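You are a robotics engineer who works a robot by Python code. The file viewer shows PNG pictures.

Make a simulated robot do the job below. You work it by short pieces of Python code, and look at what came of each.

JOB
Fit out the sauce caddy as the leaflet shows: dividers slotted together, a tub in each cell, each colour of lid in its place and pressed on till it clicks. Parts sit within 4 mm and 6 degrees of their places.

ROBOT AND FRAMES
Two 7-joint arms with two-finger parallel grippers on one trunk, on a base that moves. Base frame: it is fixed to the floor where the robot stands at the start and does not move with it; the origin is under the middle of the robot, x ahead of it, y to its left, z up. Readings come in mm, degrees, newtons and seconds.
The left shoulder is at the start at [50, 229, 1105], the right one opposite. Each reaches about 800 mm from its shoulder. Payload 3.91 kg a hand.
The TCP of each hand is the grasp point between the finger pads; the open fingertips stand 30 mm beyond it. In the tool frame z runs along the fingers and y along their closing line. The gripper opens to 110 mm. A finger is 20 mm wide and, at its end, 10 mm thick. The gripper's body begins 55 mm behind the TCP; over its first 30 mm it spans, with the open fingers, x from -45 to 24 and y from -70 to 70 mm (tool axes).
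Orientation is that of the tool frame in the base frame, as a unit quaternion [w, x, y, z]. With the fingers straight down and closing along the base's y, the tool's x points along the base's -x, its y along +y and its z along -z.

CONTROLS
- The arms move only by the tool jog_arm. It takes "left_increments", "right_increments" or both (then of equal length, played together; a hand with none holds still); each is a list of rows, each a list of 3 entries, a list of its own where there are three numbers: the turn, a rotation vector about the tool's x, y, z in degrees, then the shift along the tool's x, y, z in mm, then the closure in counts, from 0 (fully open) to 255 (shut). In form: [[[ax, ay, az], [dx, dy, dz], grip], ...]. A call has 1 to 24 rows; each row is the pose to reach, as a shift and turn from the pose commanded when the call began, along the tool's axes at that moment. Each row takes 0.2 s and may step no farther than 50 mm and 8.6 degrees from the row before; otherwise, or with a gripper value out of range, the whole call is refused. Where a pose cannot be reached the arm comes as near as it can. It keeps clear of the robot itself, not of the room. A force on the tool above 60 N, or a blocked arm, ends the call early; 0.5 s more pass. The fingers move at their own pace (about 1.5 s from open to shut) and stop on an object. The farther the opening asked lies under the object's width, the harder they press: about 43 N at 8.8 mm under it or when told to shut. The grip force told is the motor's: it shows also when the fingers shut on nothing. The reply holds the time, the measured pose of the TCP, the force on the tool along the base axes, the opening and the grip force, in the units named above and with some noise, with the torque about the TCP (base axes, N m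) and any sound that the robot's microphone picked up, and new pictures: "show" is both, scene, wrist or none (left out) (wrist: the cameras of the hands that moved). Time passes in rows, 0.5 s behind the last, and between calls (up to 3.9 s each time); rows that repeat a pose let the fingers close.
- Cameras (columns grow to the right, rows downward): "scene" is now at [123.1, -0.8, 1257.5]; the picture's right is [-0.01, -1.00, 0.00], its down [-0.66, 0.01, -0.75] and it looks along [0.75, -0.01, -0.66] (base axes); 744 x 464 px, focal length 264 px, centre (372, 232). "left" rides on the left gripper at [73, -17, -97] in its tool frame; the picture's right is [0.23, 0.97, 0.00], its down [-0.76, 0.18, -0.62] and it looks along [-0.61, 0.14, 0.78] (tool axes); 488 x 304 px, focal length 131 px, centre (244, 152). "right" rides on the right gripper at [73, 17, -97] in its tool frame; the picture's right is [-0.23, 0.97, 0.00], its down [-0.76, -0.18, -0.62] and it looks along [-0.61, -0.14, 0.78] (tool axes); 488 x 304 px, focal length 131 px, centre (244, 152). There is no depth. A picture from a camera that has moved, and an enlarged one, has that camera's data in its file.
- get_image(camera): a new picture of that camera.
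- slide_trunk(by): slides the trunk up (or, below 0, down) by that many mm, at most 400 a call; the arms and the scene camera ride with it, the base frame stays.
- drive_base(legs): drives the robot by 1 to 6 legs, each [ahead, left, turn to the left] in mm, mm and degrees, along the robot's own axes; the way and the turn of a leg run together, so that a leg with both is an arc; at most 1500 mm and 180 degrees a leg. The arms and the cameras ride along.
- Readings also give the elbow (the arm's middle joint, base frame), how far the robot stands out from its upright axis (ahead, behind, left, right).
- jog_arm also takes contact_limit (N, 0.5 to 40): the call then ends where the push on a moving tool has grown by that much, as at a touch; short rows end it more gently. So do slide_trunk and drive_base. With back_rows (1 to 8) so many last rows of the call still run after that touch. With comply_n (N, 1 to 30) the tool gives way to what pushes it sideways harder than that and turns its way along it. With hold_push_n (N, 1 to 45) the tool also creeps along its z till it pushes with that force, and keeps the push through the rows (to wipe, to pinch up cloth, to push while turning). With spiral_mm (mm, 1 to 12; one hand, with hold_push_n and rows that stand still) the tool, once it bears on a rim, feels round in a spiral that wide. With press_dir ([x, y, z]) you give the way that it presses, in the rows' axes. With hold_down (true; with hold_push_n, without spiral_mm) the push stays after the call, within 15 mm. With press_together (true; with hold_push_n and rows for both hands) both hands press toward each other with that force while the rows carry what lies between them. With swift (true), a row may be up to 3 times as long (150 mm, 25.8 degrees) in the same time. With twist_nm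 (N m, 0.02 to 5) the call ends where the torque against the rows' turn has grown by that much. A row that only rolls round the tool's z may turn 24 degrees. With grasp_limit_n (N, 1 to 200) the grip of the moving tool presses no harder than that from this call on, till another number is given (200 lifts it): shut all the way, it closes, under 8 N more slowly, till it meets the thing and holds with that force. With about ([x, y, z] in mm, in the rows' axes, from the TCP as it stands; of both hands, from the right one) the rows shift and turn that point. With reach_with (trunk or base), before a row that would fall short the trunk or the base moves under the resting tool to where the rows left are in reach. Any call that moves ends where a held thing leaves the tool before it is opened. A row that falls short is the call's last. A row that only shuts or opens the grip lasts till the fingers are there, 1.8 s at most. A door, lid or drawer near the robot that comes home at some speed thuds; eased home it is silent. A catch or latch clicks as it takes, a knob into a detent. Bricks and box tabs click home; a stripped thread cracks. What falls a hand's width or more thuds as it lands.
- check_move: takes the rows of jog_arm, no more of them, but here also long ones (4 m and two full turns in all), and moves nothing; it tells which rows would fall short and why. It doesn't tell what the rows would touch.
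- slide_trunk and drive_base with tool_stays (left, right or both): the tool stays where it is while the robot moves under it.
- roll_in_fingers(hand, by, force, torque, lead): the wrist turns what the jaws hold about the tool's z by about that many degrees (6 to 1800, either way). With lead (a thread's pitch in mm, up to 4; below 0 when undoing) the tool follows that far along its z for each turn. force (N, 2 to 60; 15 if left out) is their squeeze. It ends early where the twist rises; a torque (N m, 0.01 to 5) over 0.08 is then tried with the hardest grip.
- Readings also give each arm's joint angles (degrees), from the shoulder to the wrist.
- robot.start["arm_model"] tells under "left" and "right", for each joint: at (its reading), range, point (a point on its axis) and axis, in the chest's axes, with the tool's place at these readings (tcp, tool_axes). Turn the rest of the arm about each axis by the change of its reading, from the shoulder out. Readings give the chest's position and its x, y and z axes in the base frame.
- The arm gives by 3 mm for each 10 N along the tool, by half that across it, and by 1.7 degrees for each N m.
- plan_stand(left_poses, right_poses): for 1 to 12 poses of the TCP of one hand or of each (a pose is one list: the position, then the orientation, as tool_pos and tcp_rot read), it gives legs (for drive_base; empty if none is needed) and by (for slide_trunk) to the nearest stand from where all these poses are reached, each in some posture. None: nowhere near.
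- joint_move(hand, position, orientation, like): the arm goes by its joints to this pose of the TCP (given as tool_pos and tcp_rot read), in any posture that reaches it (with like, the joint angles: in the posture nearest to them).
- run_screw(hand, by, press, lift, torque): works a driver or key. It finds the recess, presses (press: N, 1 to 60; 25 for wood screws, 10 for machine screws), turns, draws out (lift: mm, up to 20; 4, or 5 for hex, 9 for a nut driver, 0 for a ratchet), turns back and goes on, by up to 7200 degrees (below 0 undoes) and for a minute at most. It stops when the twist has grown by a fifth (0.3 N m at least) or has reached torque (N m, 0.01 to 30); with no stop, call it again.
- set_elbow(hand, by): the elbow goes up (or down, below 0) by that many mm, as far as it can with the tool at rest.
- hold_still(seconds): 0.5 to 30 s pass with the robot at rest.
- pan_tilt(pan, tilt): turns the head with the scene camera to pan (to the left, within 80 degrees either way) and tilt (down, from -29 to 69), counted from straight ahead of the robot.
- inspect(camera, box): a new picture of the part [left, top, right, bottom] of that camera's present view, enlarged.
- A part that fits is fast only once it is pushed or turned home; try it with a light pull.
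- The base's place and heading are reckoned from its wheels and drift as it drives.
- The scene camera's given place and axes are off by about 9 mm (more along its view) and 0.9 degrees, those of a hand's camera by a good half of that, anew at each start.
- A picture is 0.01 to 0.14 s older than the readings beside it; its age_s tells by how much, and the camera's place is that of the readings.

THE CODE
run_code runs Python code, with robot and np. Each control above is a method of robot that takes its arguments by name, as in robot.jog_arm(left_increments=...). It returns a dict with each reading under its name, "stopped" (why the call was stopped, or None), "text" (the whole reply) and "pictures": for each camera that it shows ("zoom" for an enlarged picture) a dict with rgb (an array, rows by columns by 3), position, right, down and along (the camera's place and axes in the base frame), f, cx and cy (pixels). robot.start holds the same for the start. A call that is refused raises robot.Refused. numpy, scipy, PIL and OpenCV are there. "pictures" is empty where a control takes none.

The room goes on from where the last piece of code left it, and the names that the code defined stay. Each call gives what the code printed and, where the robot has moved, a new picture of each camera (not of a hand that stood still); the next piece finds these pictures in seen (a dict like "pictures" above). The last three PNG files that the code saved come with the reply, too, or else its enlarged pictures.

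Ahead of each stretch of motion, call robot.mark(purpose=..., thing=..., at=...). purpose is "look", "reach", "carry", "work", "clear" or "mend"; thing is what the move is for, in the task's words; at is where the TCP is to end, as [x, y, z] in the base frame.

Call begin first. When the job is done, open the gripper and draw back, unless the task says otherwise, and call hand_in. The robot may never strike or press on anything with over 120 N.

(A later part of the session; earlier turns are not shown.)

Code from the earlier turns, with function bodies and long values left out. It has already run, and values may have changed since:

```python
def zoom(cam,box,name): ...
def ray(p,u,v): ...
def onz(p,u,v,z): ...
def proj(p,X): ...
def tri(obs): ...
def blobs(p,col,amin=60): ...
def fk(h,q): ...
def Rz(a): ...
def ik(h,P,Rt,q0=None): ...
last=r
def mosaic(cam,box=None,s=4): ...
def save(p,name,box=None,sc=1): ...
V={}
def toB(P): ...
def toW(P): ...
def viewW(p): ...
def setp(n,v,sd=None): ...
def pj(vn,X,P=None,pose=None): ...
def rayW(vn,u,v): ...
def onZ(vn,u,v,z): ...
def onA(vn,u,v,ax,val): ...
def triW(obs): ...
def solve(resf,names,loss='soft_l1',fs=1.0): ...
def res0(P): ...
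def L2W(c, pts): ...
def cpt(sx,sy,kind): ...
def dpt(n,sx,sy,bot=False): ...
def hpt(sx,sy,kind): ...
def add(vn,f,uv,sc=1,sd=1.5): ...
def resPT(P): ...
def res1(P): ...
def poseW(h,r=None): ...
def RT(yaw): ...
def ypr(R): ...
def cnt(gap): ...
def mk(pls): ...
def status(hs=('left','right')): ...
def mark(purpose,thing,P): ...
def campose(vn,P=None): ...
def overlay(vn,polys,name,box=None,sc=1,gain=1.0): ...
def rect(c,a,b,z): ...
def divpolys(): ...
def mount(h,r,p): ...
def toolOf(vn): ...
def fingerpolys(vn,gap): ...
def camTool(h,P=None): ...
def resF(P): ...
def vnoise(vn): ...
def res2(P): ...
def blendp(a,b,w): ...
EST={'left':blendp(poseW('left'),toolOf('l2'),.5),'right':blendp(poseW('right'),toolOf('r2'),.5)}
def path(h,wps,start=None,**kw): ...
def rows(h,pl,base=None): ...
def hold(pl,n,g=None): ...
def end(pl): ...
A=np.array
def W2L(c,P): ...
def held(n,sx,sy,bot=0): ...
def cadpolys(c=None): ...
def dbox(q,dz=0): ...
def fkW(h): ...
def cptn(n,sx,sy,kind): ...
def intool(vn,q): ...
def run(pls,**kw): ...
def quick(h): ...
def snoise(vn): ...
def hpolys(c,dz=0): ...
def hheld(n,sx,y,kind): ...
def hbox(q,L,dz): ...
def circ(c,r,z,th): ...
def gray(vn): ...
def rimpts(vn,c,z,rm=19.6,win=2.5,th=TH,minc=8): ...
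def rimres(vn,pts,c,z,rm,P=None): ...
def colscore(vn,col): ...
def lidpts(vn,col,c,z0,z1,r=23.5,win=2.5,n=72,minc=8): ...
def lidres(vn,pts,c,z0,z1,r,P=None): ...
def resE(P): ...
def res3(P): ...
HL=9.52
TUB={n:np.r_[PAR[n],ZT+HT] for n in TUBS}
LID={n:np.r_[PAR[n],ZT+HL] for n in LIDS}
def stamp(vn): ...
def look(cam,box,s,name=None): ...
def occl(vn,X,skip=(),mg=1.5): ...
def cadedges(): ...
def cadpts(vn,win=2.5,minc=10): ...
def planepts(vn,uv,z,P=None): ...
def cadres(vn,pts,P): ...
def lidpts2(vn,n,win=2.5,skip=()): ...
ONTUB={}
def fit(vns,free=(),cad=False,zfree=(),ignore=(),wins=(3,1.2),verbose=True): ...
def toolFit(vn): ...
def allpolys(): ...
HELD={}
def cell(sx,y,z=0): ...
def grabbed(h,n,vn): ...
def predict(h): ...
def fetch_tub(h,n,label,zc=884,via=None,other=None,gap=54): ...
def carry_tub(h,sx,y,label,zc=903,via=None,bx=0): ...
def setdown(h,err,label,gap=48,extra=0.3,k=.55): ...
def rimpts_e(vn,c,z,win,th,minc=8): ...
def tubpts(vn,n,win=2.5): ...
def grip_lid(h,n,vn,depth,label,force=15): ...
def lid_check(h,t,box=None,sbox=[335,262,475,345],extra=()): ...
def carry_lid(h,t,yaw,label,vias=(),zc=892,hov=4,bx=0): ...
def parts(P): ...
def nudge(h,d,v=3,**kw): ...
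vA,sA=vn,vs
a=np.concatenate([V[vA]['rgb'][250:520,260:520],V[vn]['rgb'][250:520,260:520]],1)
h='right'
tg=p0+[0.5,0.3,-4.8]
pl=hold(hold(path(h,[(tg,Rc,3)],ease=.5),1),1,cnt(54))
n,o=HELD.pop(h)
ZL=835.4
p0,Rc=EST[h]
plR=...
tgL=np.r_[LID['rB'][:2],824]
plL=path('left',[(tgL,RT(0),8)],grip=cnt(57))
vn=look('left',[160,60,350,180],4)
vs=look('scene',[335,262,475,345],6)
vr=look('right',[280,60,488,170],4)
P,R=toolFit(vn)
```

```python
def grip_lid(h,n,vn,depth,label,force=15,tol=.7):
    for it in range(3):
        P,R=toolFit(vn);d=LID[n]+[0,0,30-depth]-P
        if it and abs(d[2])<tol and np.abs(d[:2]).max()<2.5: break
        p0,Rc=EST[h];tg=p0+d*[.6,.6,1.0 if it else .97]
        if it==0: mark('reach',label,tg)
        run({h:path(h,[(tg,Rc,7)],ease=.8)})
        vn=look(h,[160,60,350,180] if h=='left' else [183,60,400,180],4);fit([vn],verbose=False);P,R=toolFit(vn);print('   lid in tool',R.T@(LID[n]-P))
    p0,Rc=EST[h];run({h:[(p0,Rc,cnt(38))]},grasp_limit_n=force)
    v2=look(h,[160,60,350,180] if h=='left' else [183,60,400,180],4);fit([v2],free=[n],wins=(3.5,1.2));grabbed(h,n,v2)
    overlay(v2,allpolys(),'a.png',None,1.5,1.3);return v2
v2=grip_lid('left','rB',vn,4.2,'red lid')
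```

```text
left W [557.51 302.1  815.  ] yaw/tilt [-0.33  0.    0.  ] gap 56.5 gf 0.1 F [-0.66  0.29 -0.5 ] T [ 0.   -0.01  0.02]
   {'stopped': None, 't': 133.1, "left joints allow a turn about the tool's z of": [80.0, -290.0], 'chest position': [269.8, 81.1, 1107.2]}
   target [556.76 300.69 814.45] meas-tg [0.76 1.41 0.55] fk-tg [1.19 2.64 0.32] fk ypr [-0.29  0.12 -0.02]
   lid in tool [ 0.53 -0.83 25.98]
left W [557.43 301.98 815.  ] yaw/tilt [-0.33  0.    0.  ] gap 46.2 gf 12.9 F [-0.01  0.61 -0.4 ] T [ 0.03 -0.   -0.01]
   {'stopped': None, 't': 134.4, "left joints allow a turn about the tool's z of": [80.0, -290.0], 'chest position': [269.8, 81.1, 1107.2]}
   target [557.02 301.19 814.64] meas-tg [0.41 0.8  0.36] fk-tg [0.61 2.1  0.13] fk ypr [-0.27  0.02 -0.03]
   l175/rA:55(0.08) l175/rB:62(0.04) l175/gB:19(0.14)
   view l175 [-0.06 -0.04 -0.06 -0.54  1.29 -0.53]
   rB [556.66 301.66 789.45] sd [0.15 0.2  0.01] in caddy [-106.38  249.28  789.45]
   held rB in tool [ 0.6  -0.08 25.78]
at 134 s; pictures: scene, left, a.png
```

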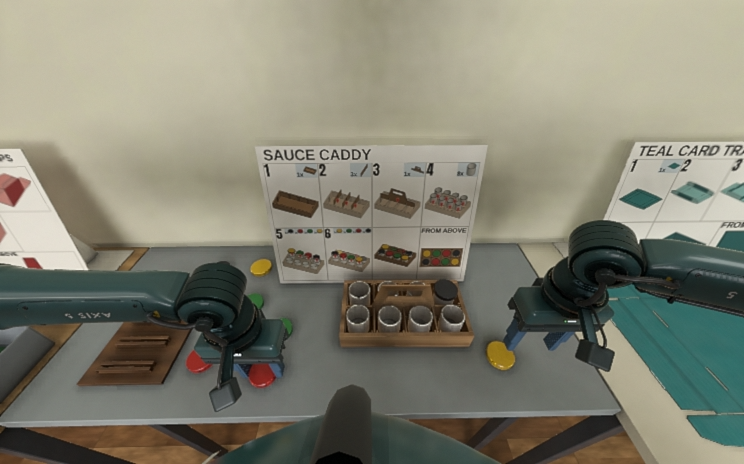

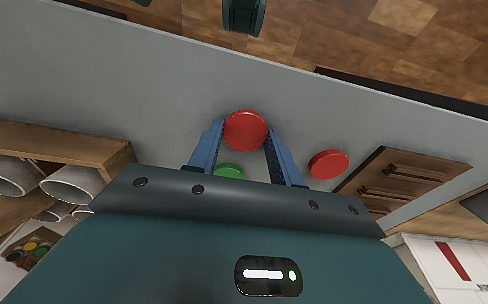

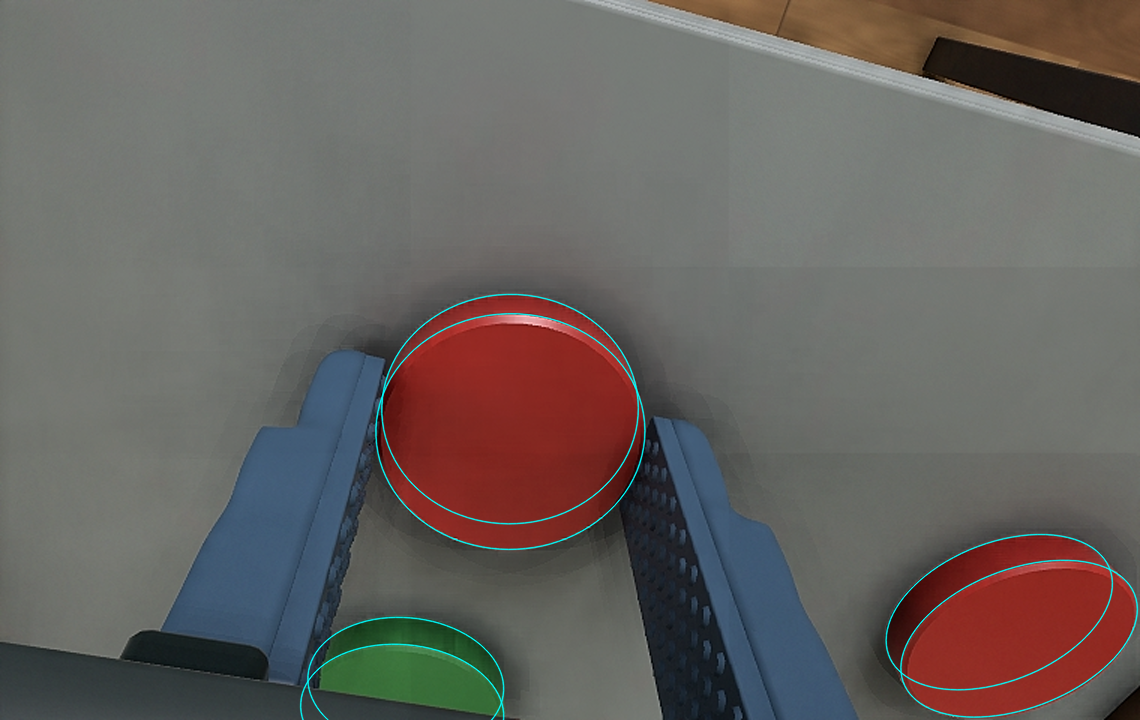

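```python
def carry_lid(h,t,yaw,label,vias=(),zc=886,hov=4,bx=0,b0=0):
    n,o=HELD[h];p0,Rc=EST[h];Rt=RT(yaw)
    tg=TUB[t]+[b0,0,HL+hov]-Rt@o;top=tg.copy();top[2]=zc;top[0]+=bx
    wps=[(p0+[0,0,35],Rc,22)]+[(A(v[:3],float),RT(v[3]),38) for v in vias]+[(top,Rt,30),(tg,Rt,8)]
    pl=path(h,wps,blend=[14]+[35]*len(vias)+[10],ease=1.6)
    print('rows',len(pl));mark('carry',label,tg-[0,0,8])
    run({h:hold(pl,1)})
carry_lid('left','T8',0,'red lid',vias=[(701,195,888,0)],bx=4,b0=1.2)
err,vn,vs=lid_check('left','T8',box=[80,30,366,180])
```

```text
rows 15
left W [690.97  22.63 871.2 ] yaw/tilt [0.13 0.22 0.13] gap 46.2 gf 12.4 F [ 0.58 -0.41 -0.7 ] T [-0.02  0.02 -0.01]
   {'stopped': None, 't': 137.7, "left joints allow a turn about the tool's z of": [70.0, -270.0], 'chest position': [270.3, 79.7, 1106.3]}
   target [692.16  21.22 872.2 ] meas-tg [-1.19  1.41 -1.  ] fk-tg [ 0.09  1.25 -1.5 ] fk ypr [0.15 0.2  0.13]
   l176/cad:95(0.10) l176/T1:10(0.10) l176/T2:58(0.10) l176/T3:30(0.10) l176/T4:72(0.09) l176/T5:69(0.11) l176/T6:49(0.09) l176/rB:29(0.15) l176/kR:47(0.11) s177/cad:302(0.11) s177/T1:29(0.09) s177/T2:72(0.01) s177/T3:72(0.10) s177/T4:67(0.09) s177/T5:61(0.09) s177/T6:72(0.08) s177/rB:22(0.10) s177/kR:29(0.13)
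   view l176 [ 0.07 -0.01 -0.1  -1.17  0.56  0.22]
   view s177 [-0.14  0.02 -0.02 -0.   -0.96  0.87]
   rB [690.6   22.68 844.97] sd [0.41 0.16 0.46] in caddy [ 28.29 -29.35 844.97]
   ERR (z = skirt over rim) [0.24 1.54 2.55] in tool [ 0.53  0.11 26.05] tool [691.06  22.54 871.02] [0.32 0.17 0.07]
at 138 s; pictures: scene, left, a.png, b.png
```

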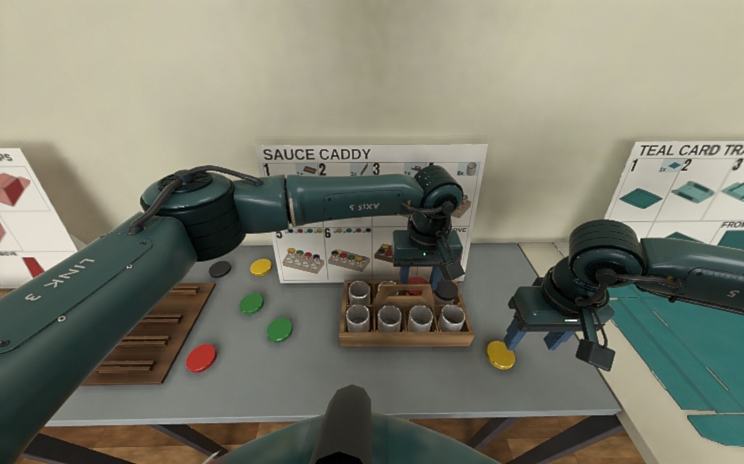

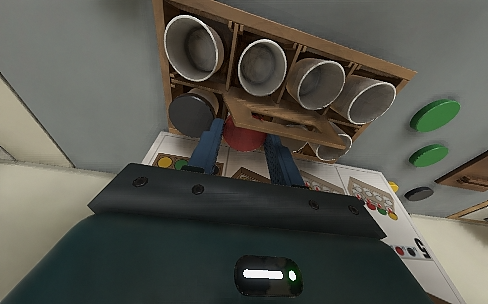

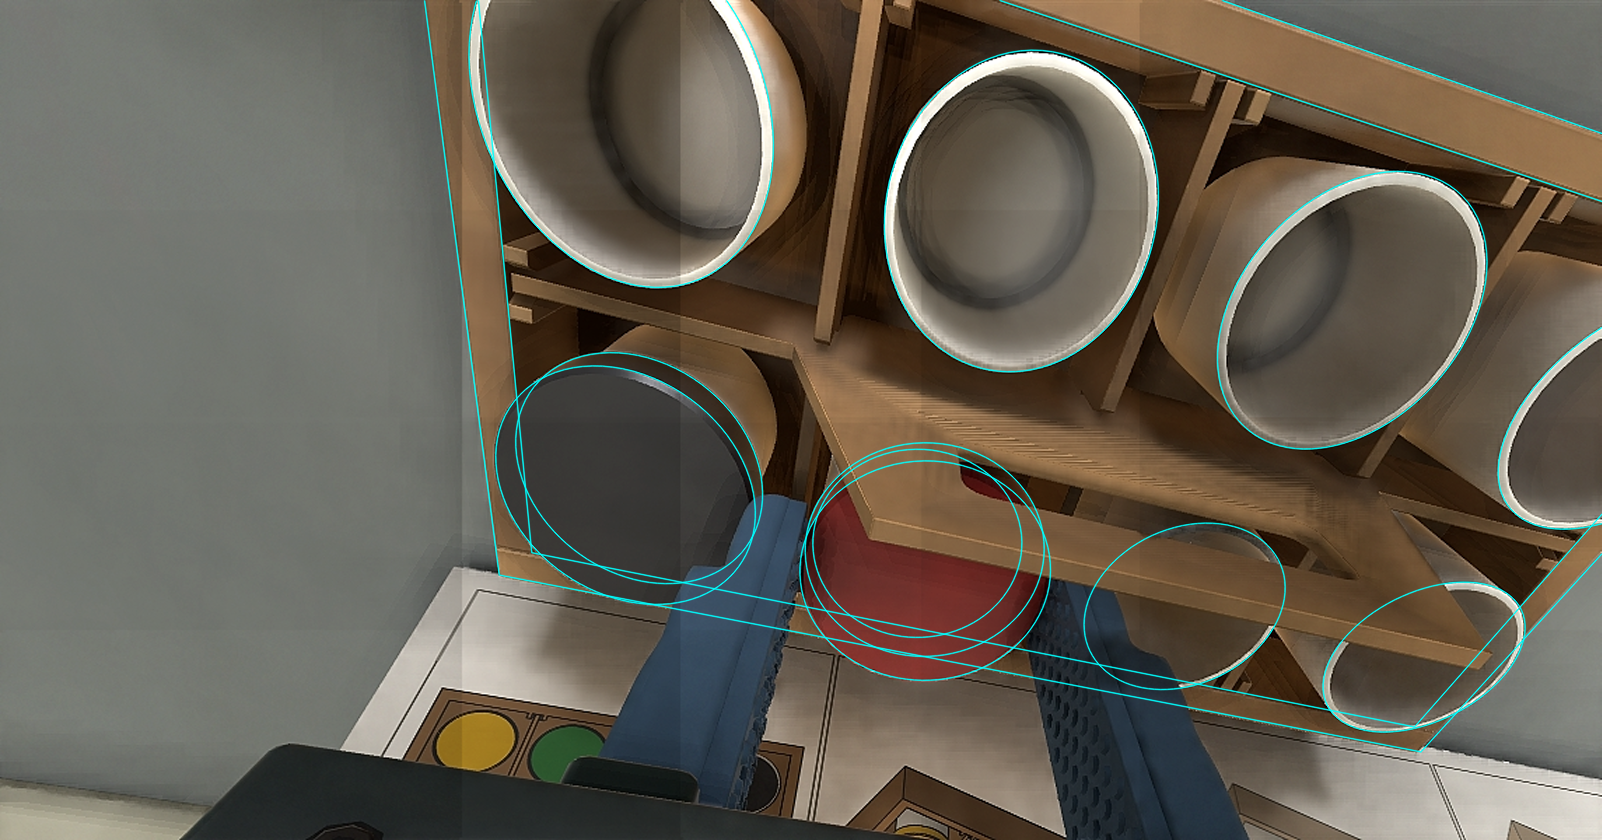

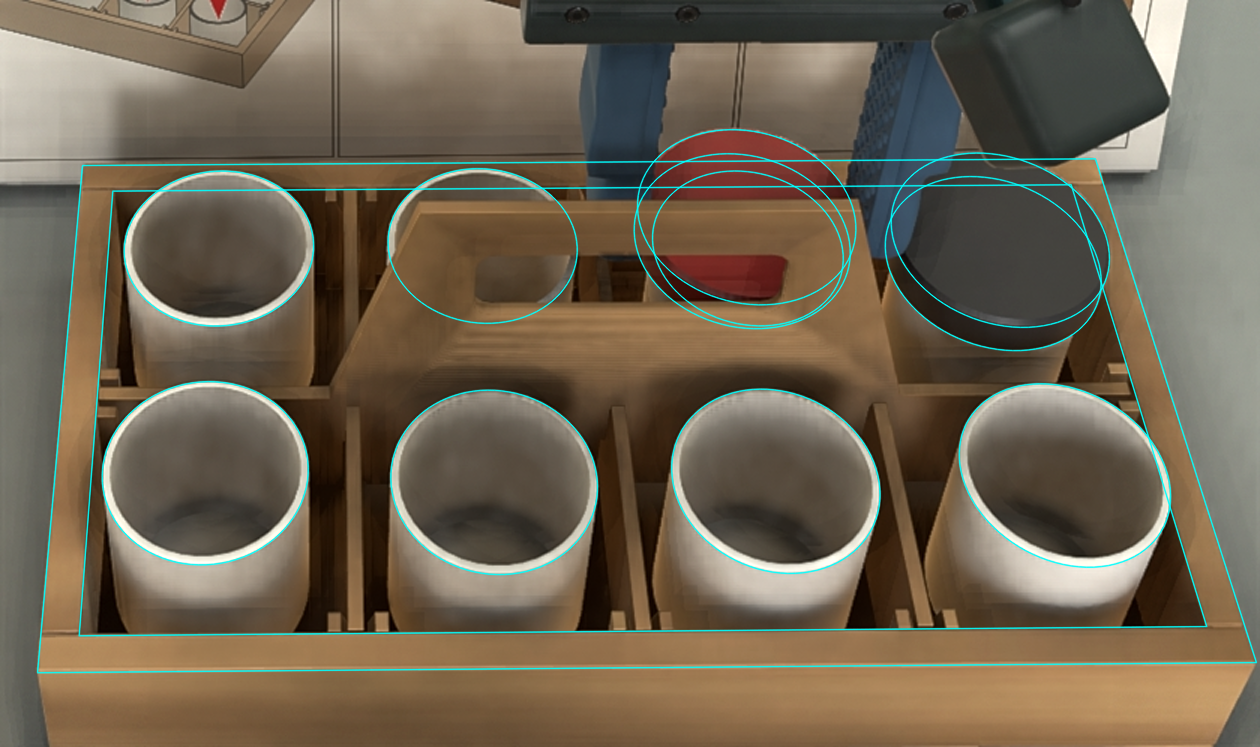

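```python
nudge('left',[-0.1,-1.1,-1.2])
err,vn,vs=lid_check('left','T8',box=[122,30,366,180])
```

```text
left W [691.55  22.22 870.9 ] yaw/tilt [0.13 0.23 0.02] gap 46.2 gf 12.6 F [-0.17 -0.74  0.4 ] T [-0.    0.01  0.01]
   {'stopped': None, 't': 138.2, "left joints allow a turn about the tool's z of": [70.0, -270.0], 'chest position': [270.3, 79.6, 1106.3]}
   target [691.64  20.61 870.65] meas-tg [-0.1   1.61  0.25] fk-tg [0.52 0.68 0.09] fk ypr [0.15 0.21 0.13]
   l178/cad:95(0.10) l178/T1:10(0.10) l178/T2:58(0.10) l178/T3:28(0.10) l178/T4:72(0.00) l178/T5:71(0.10) l178/T6:49(0.00) l178/rB:29(0.15) l178/kR:45(0.10) s179/cad:301(0.11) s179/T1:29(0.08) s179/T2:72(0.01) s179/T3:72(0.10) s179/T4:66(0.09) s179/T5:62(0.09) s179/T6:72(0.02) s179/rB:23(0.08) s179/kR:29(0.13)
   view l178 [ 0.07  0.02 -0.1  -0.78  0.33 -0.37]
   view s179 [-0.15  0.01 -0.02 -0.04 -0.94  0.91]
   rB [690.75  21.78 844.92] sd [0.4  0.15 0.46] in caddy [ 28.44 -30.25 844.92]
   ERR (z = skirt over rim) [0.38 0.64 2.5 ] in tool [ 0.55  0.06 26.  ] tool [691.22  21.71 870.93] [0.35 0.17 0.03]
at 138 s; pictures: scene, a.png, b.png
```

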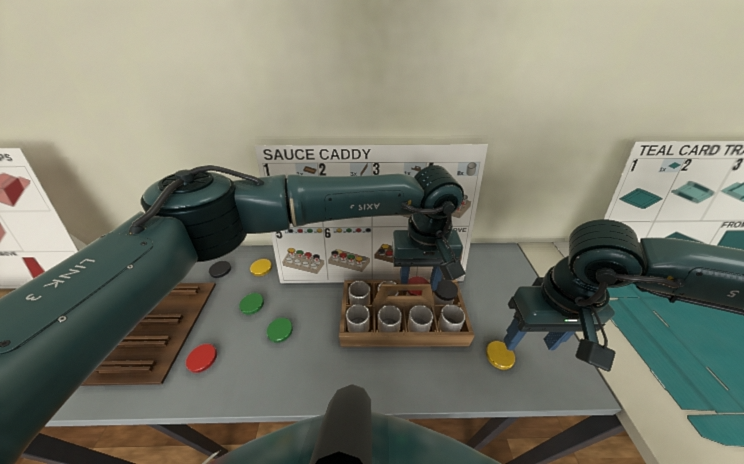

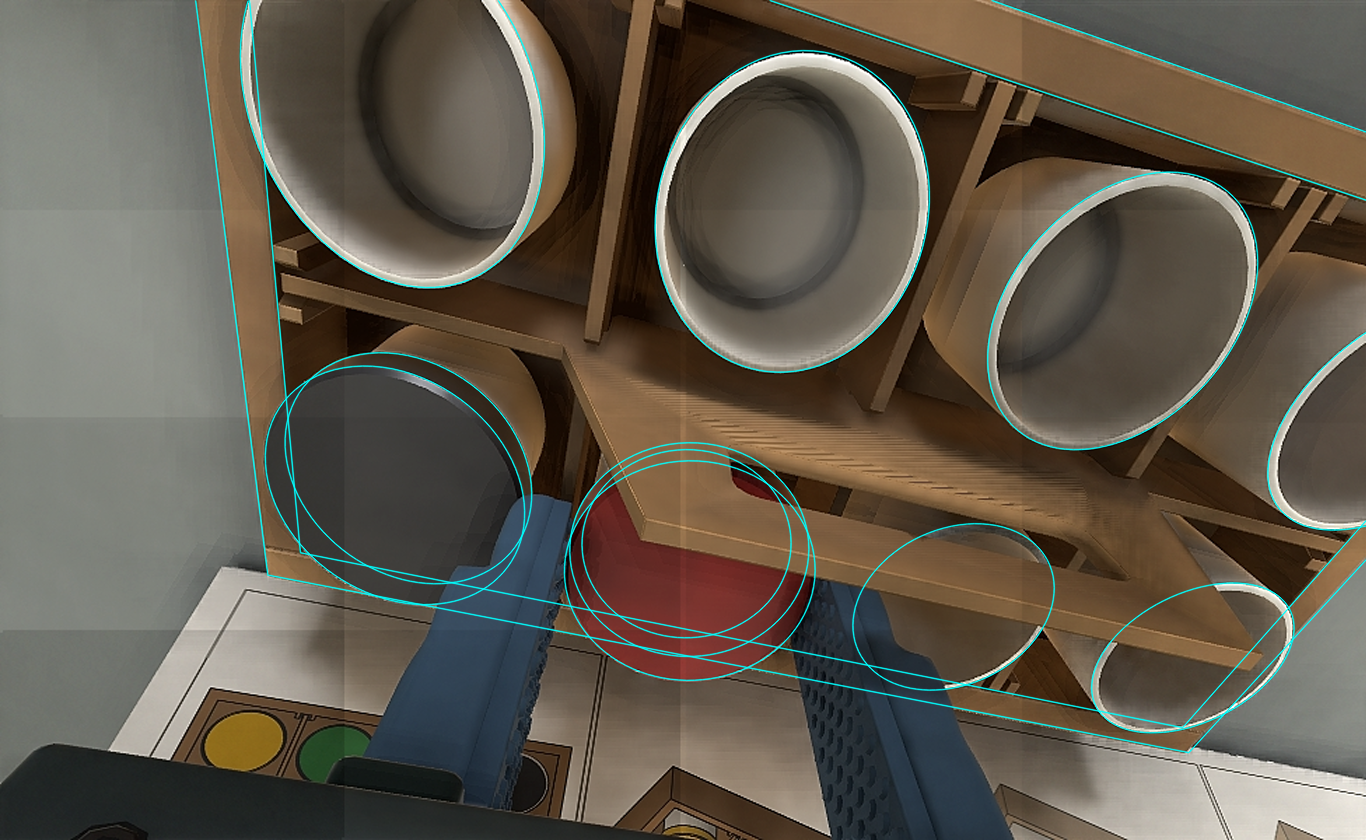

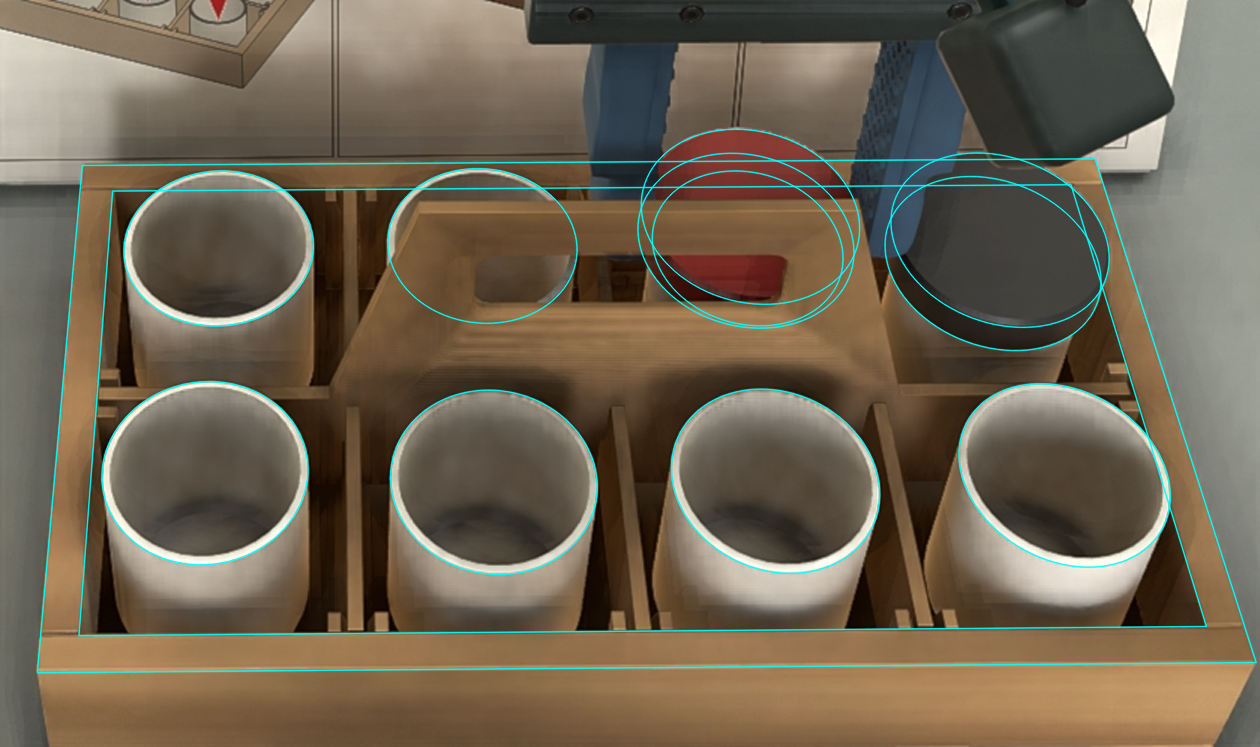

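```python
nudge('left',[-0.3,-0.5,-4.3],v=1.8,contact_limit=2.5)
err,vn,vs=lid_check('left','T8',box=[122,30,366,180])
```

```text
left W [690.39  19.58 868.  ] yaw/tilt [0.13 0.23 0.02] gap 46.2 gf 12.4 F [0.26 0.86 1.5 ] T [-0.05 -0.01  0.01]
   {'stopped': None, 't': 139.2, "left joints allow a turn about the tool's z of": [70.0, -270.0], 'chest position': [270.2, 79.7, 1106.3]}
   target [691.31  20.68 866.44] meas-tg [-0.92 -1.09  1.56] fk-tg [ 0.58 -0.93  0.81] fk ypr [0.2  0.34 0.09]
   l180/cad:94(0.09) l180/T1:10(0.20) l180/T2:54(0.10) l180/T3:23(0.10) l180/T4:70(0.09) l180/T5:68(0.10) l180/T6:50(0.02) l180/rB:30(0.15) l180/kR:45(0.52) s181/cad:301(0.11) s181/T1:29(0.10) s181/T2:72(0.01) s181/T3:72(0.10) s181/T4:67(0.09) s181/T5:63(0.09) s181/T6:72(0.09) s181/rB:21(0.10) s181/kR:28(0.47)
   view l180 [ 0.06 -0.   -0.07  0.35  1.51  0.9 ]
   view s181 [-0.11  0.02 -0.05 -0.19 -0.58  0.82]
   rB [690.11  19.79 841.57] sd [0.42 0.16 0.48] in caddy [ 27.81 -32.24 841.57]
   ERR (z = skirt over rim) [-0.25 -1.35 -0.85] in tool [ 0.53  0.07 25.98] tool [690.45  19.75 867.56] [ 0.35  0.41 -0.06]
at 139 s; pictures: scene, left, a.png, b.png
```

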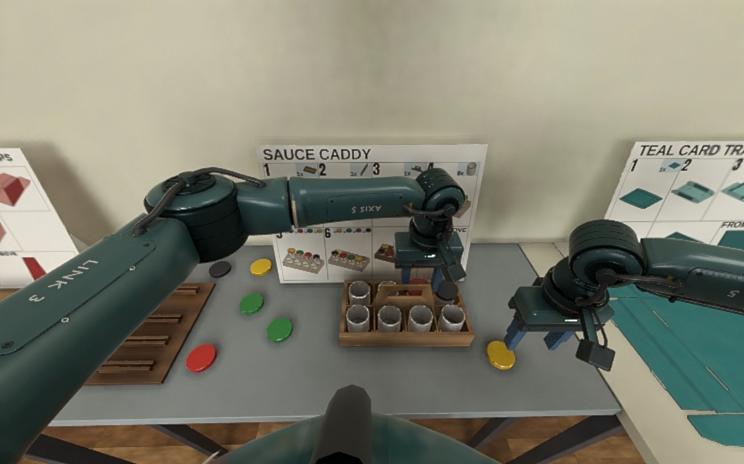

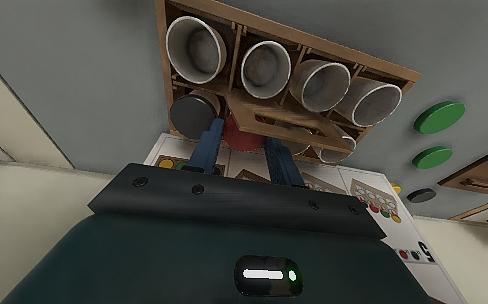

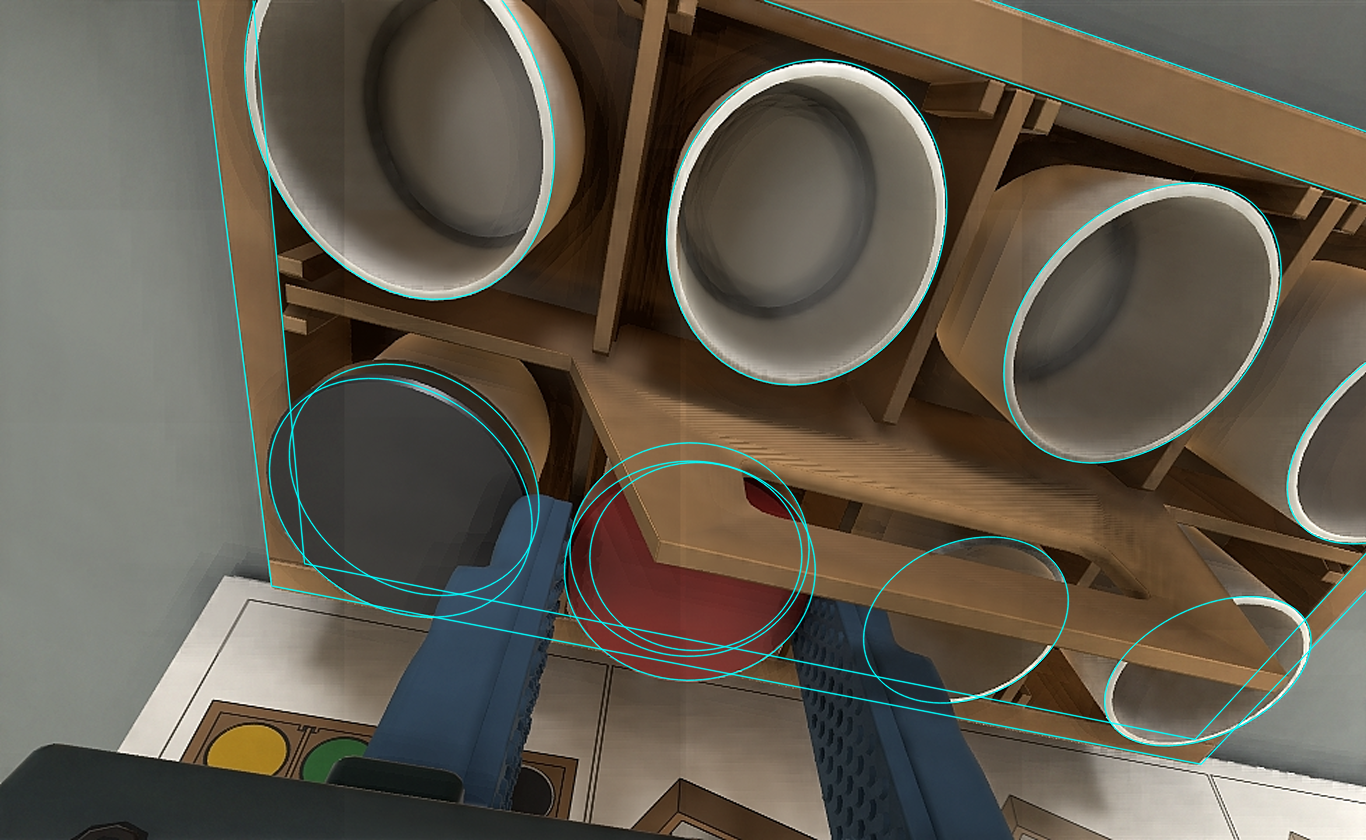

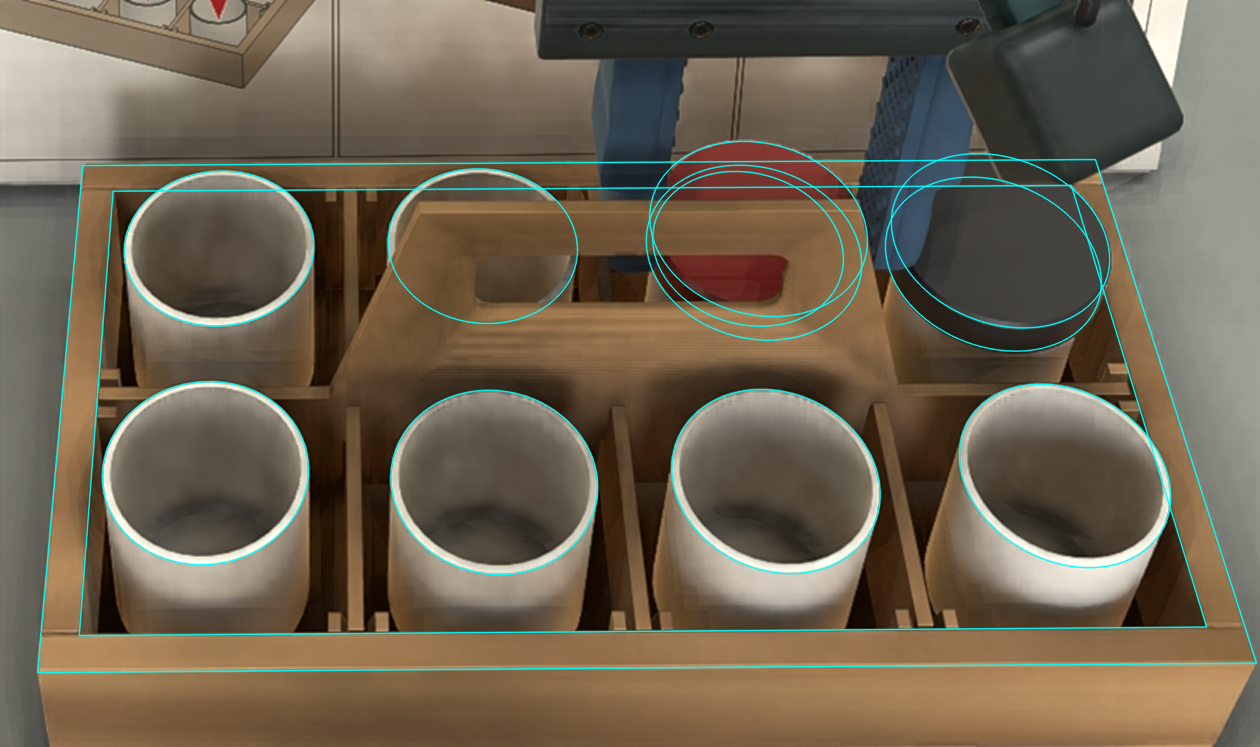

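```python
old=LID['kR'].copy()
fit([vn,vs],free=['kR','rB'],zfree={'kR':1,'rB':.6},ignore=['T8'],wins=(2,1.0));print(LID['kR']-old)
vr=look('right',[340,130,440,190],6)
z1=mosaic('left',[165,75,275,165],6);save(z1,'a.png',sc=2)
z2=mosaic('scene',[395,270,470,310],6);save(z2,'b.png',sc=3)
save(V[vr],'c.png',sc=2)
```

```text
l180/cad:94(0.09) l180/T1:10(0.19) l180/T2:54(0.09) l180/T3:23(0.11) l180/T4:70(0.09) l180/T5:66(0.10) l180/T6:50(0.09) l180/rB:30(0.13) l180/kR:45(0.05) s181/cad:301(0.11) s181/T1:29(0.10) s181/T2:72(0.01) s181/T3:72(0.10) s181/T4:67(0.09) s181/T5:63(0.09) s181/T6:72(0.08) s181/rB:21(0.10) s181/kR:26(0.08)
   view l180 [ 0.08  0.01 -0.03  0.29  1.47  0.92]
   view s181 [-0.13  0.02 -0.04 -0.17 -0.74  0.86]
   kR [689.87 -34.74 836.24] sd [0.23 0.18 0.38] in caddy [ 27.71 -86.77 836.24]
   rB [690.18  19.76 841.41] sd [0.42 0.16 0.48] in caddy [ 27.88 -32.26 841.41]
[-1.19  0.16  0.89]
at 139 s; pictures: a.png, b.png, c.png
```

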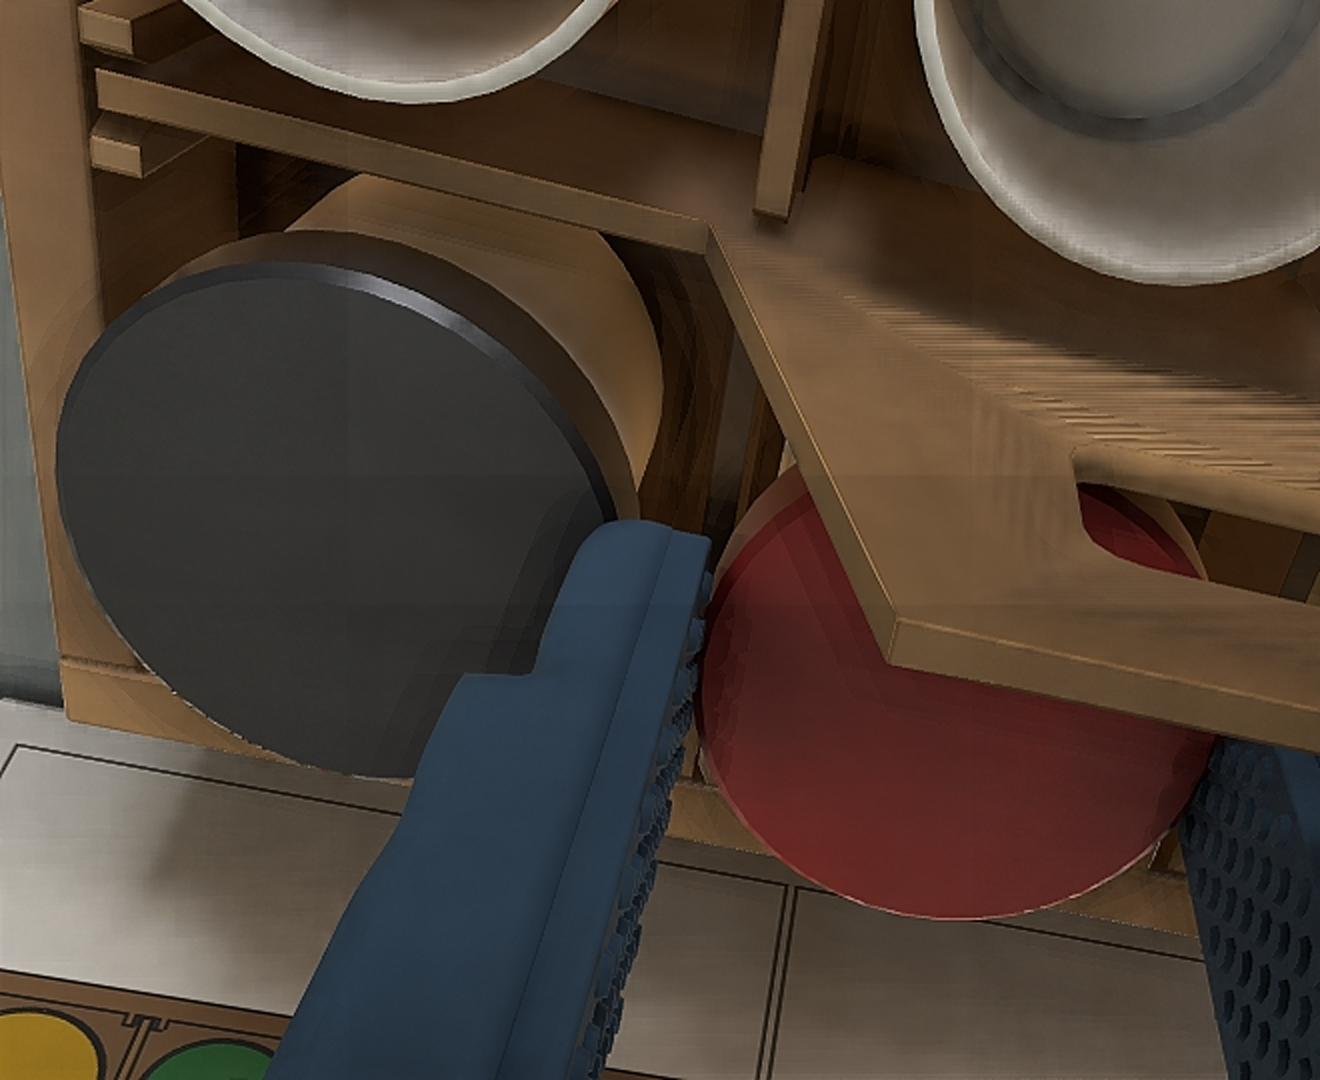

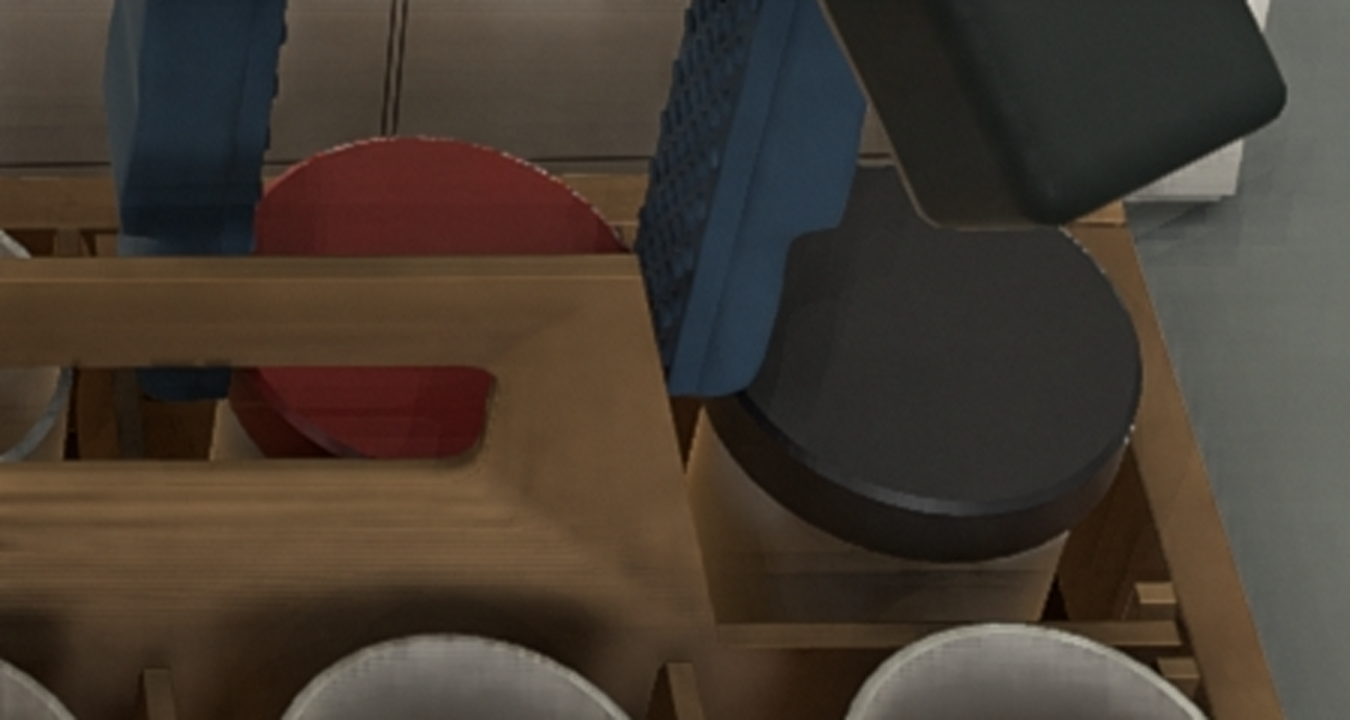

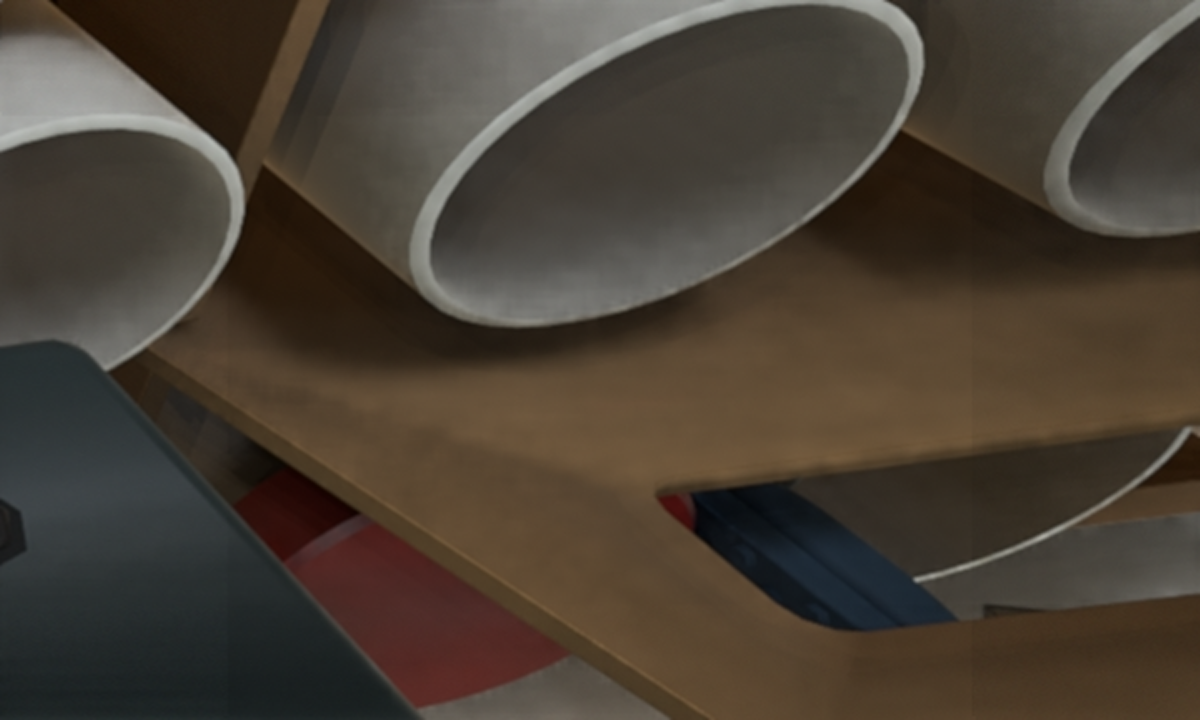

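```python
a=V['s179']['rgb'][80:270,400:770];b=V['s181']['rgb'][80:270,400:770]
ga,gb=a.mean(2),b.mean(2)
mix=np.clip(np.stack([ga,gb,gb],-1)*2,0,255).astype(np.uint8)
save(mix,'a.png',sc=4)
save(np.clip(np.concatenate([a,b],0)*1.6,0,255).astype(np.uint8),'b.png',sc=3)
print(last['text'])
```

```text
t: 139.2
left_tool_pos: [683.3, -100.6, 868.0]
left_tcp_rot: [0.002, 0.086, 0.996, 0.0]
left_wrist_force: [0.4, 0.8, 1.5]
left_wrist_torque: [-0.05, 0.0, 0.01]
left_finger_gap: 46.2
left_finger_force: 12.4
left_joint angles: [85.8, -5.0, -93.9, 72.6, -93.3, 85.4, -101.9]
left_elbow: [652.6, 194.6, 1083.3]
right_tool_pos: [542.5, -244.9, 860.2]
right_tcp_rot: [0.002, 0.091, 0.996, -0.002]
right_wrist_force: [-0.3, -0.8, -0.6]
right_wrist_torque: [0.02, 0.01, 0.02]
right_finger_gap: 57.7
right_finger_force: 0.1
right_joint angles: [88.3, 73.2, -100.7, 132.3, -99.0, 81.3, -119.6]
right_elbow: [336.8, -458.9, 1100.6]
left joints allow a turn about the tool's z of: [70.0, -270.0]
trunk travel left (down, up): [-327.0, 176.0]
robot x, y, heading: [267.6, 79.1, -10.1]
stands out: [484.0, 295.0, 295.0, 583.0]
chest position: [270.2, 79.7, 1106.3]
chest axes: [[0.9848, -0.1738, 0.0001], [0.1738, 0.9848, -0.0001], [-0.0001, 0.0001, 1.0]]
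head pan, tilt: [-0.5, 41.1]
at 139 s; pictures: a.png, b.png
```

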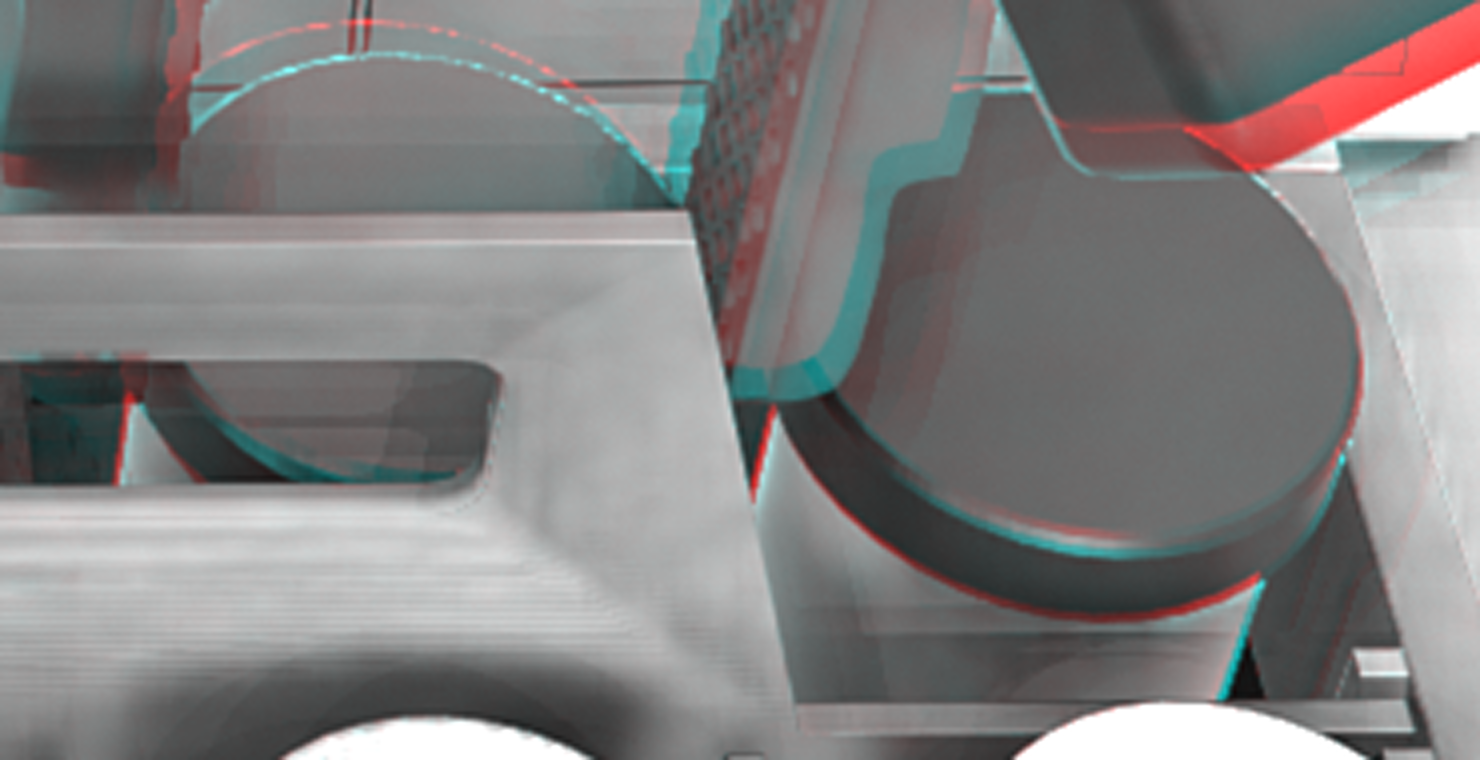

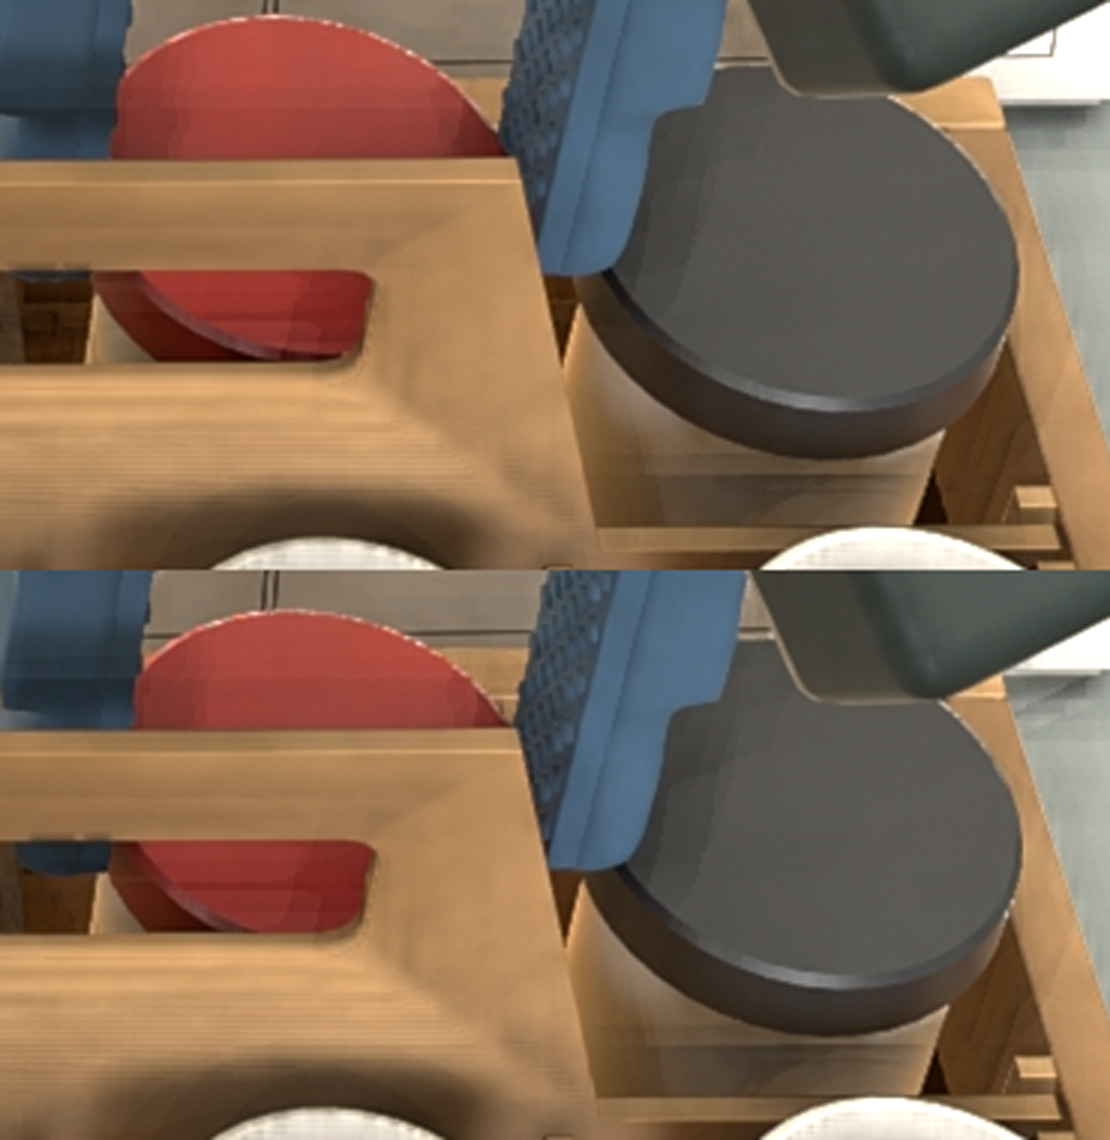

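```python
nudge('left',[0.3,2.8,0],v=2)
err,vn,vs=lid_check('left','T8',box=[122,30,366,180])
fit([vn,vs],free=['kR','rB'],zfree={'kR':1,'rB':.6},ignore=['T8'],wins=(2,1.0))
b=V[vs]['rgb'][80:270,400:770];ga,gb=a.mean(2),b.mean(2)
save(np.clip(np.stack([ga,gb,gb],-1)*2,0,255).astype(np.uint8),'c.png',sc=4)
```

```text
left W [689.79  21.81 867.1 ] yaw/tilt [0.13 0.23 0.02] gap 46.2 gf 12.8 F [-0.39 -0.07  0.9 ] T [-0.03  0.01  0.02]
   {'stopped': None, 't': 139.9, "left joints allow a turn about the tool's z of": [70.0, -270.0], 'chest position': [270.3, 79.7, 1106.3]}
   target [691.29  23.09 866.99] meas-tg [-1.5  -1.28  0.11] fk-tg [0.53 0.29 0.1 ] fk ypr [0.2  0.28 0.09]
   l183/cad:93(0.11) l183/T1:9(0.09) l183/T2:57(0.10) l183/T3:27(0.10) l183/T4:71(0.01) l183/T5:67(0.10) l183/T6:50(0.10) l183/rB:31(0.17) l183/kR:22(0.41) s184/cad:301(0.11) s184/T1:29(0.09) s184/T2:72(0.01) s184/T3:72(0.09) s184/T4:68(0.09) s184/T5:62(0.09) s184/T6:72(0.07) s184/rB:21(0.11)
   view l183 [ 0.07  0.   -0.11  0.29  0.68  0.21]
   view s184 [-0.13  0.02 -0.04 -0.1  -0.84  0.85]
   rB [689.7   23.01 841.27] sd [0.44 0.18 0.51] in caddy [ 27.39 -29.02 841.27]
   ERR (z = skirt over rim) [-0.67  1.87 -1.15] in tool [ 0.49  0.05 26.05] tool [690.1   22.97 867.32] [ 0.29  0.2  -0.01]
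   l183/cad:100(0.11) l183/T1:9(0.08) l183/T2:57(0.10) l183/T3:27(0.10) l183/T4:71(0.01) l183/T5:67(0.10) l183/T6:50(0.08) l183/rB:31(0.14) l183/kR:41(0.20) s184/cad:304(0.11) s184/T1:29(0.09) s184/T2:72(0.01) s184/T3:72(0.09) s184/T4:69(0.09) s184/T5:62(0.09) s184/T6:72(0.07) s184/rB:21(0.13) s184/kR:18(0.33)
   view l183 [ 0.09  0.02 -0.09  0.24  0.67  0.24]
   view s184 [-0.13  0.02 -0.04 -0.11 -0.85  0.85]
   kR [689.11 -31.69 837.89] sd [0.27 0.25 0.49] in caddy [ 26.94 -83.73 837.89]
   rB [689.84  22.98 841.06] sd [0.43 0.18 0.51] in caddy [ 27.54 -29.05 841.06]
at 140 s; pictures: scene, left, a.png, b.png, c.png
```

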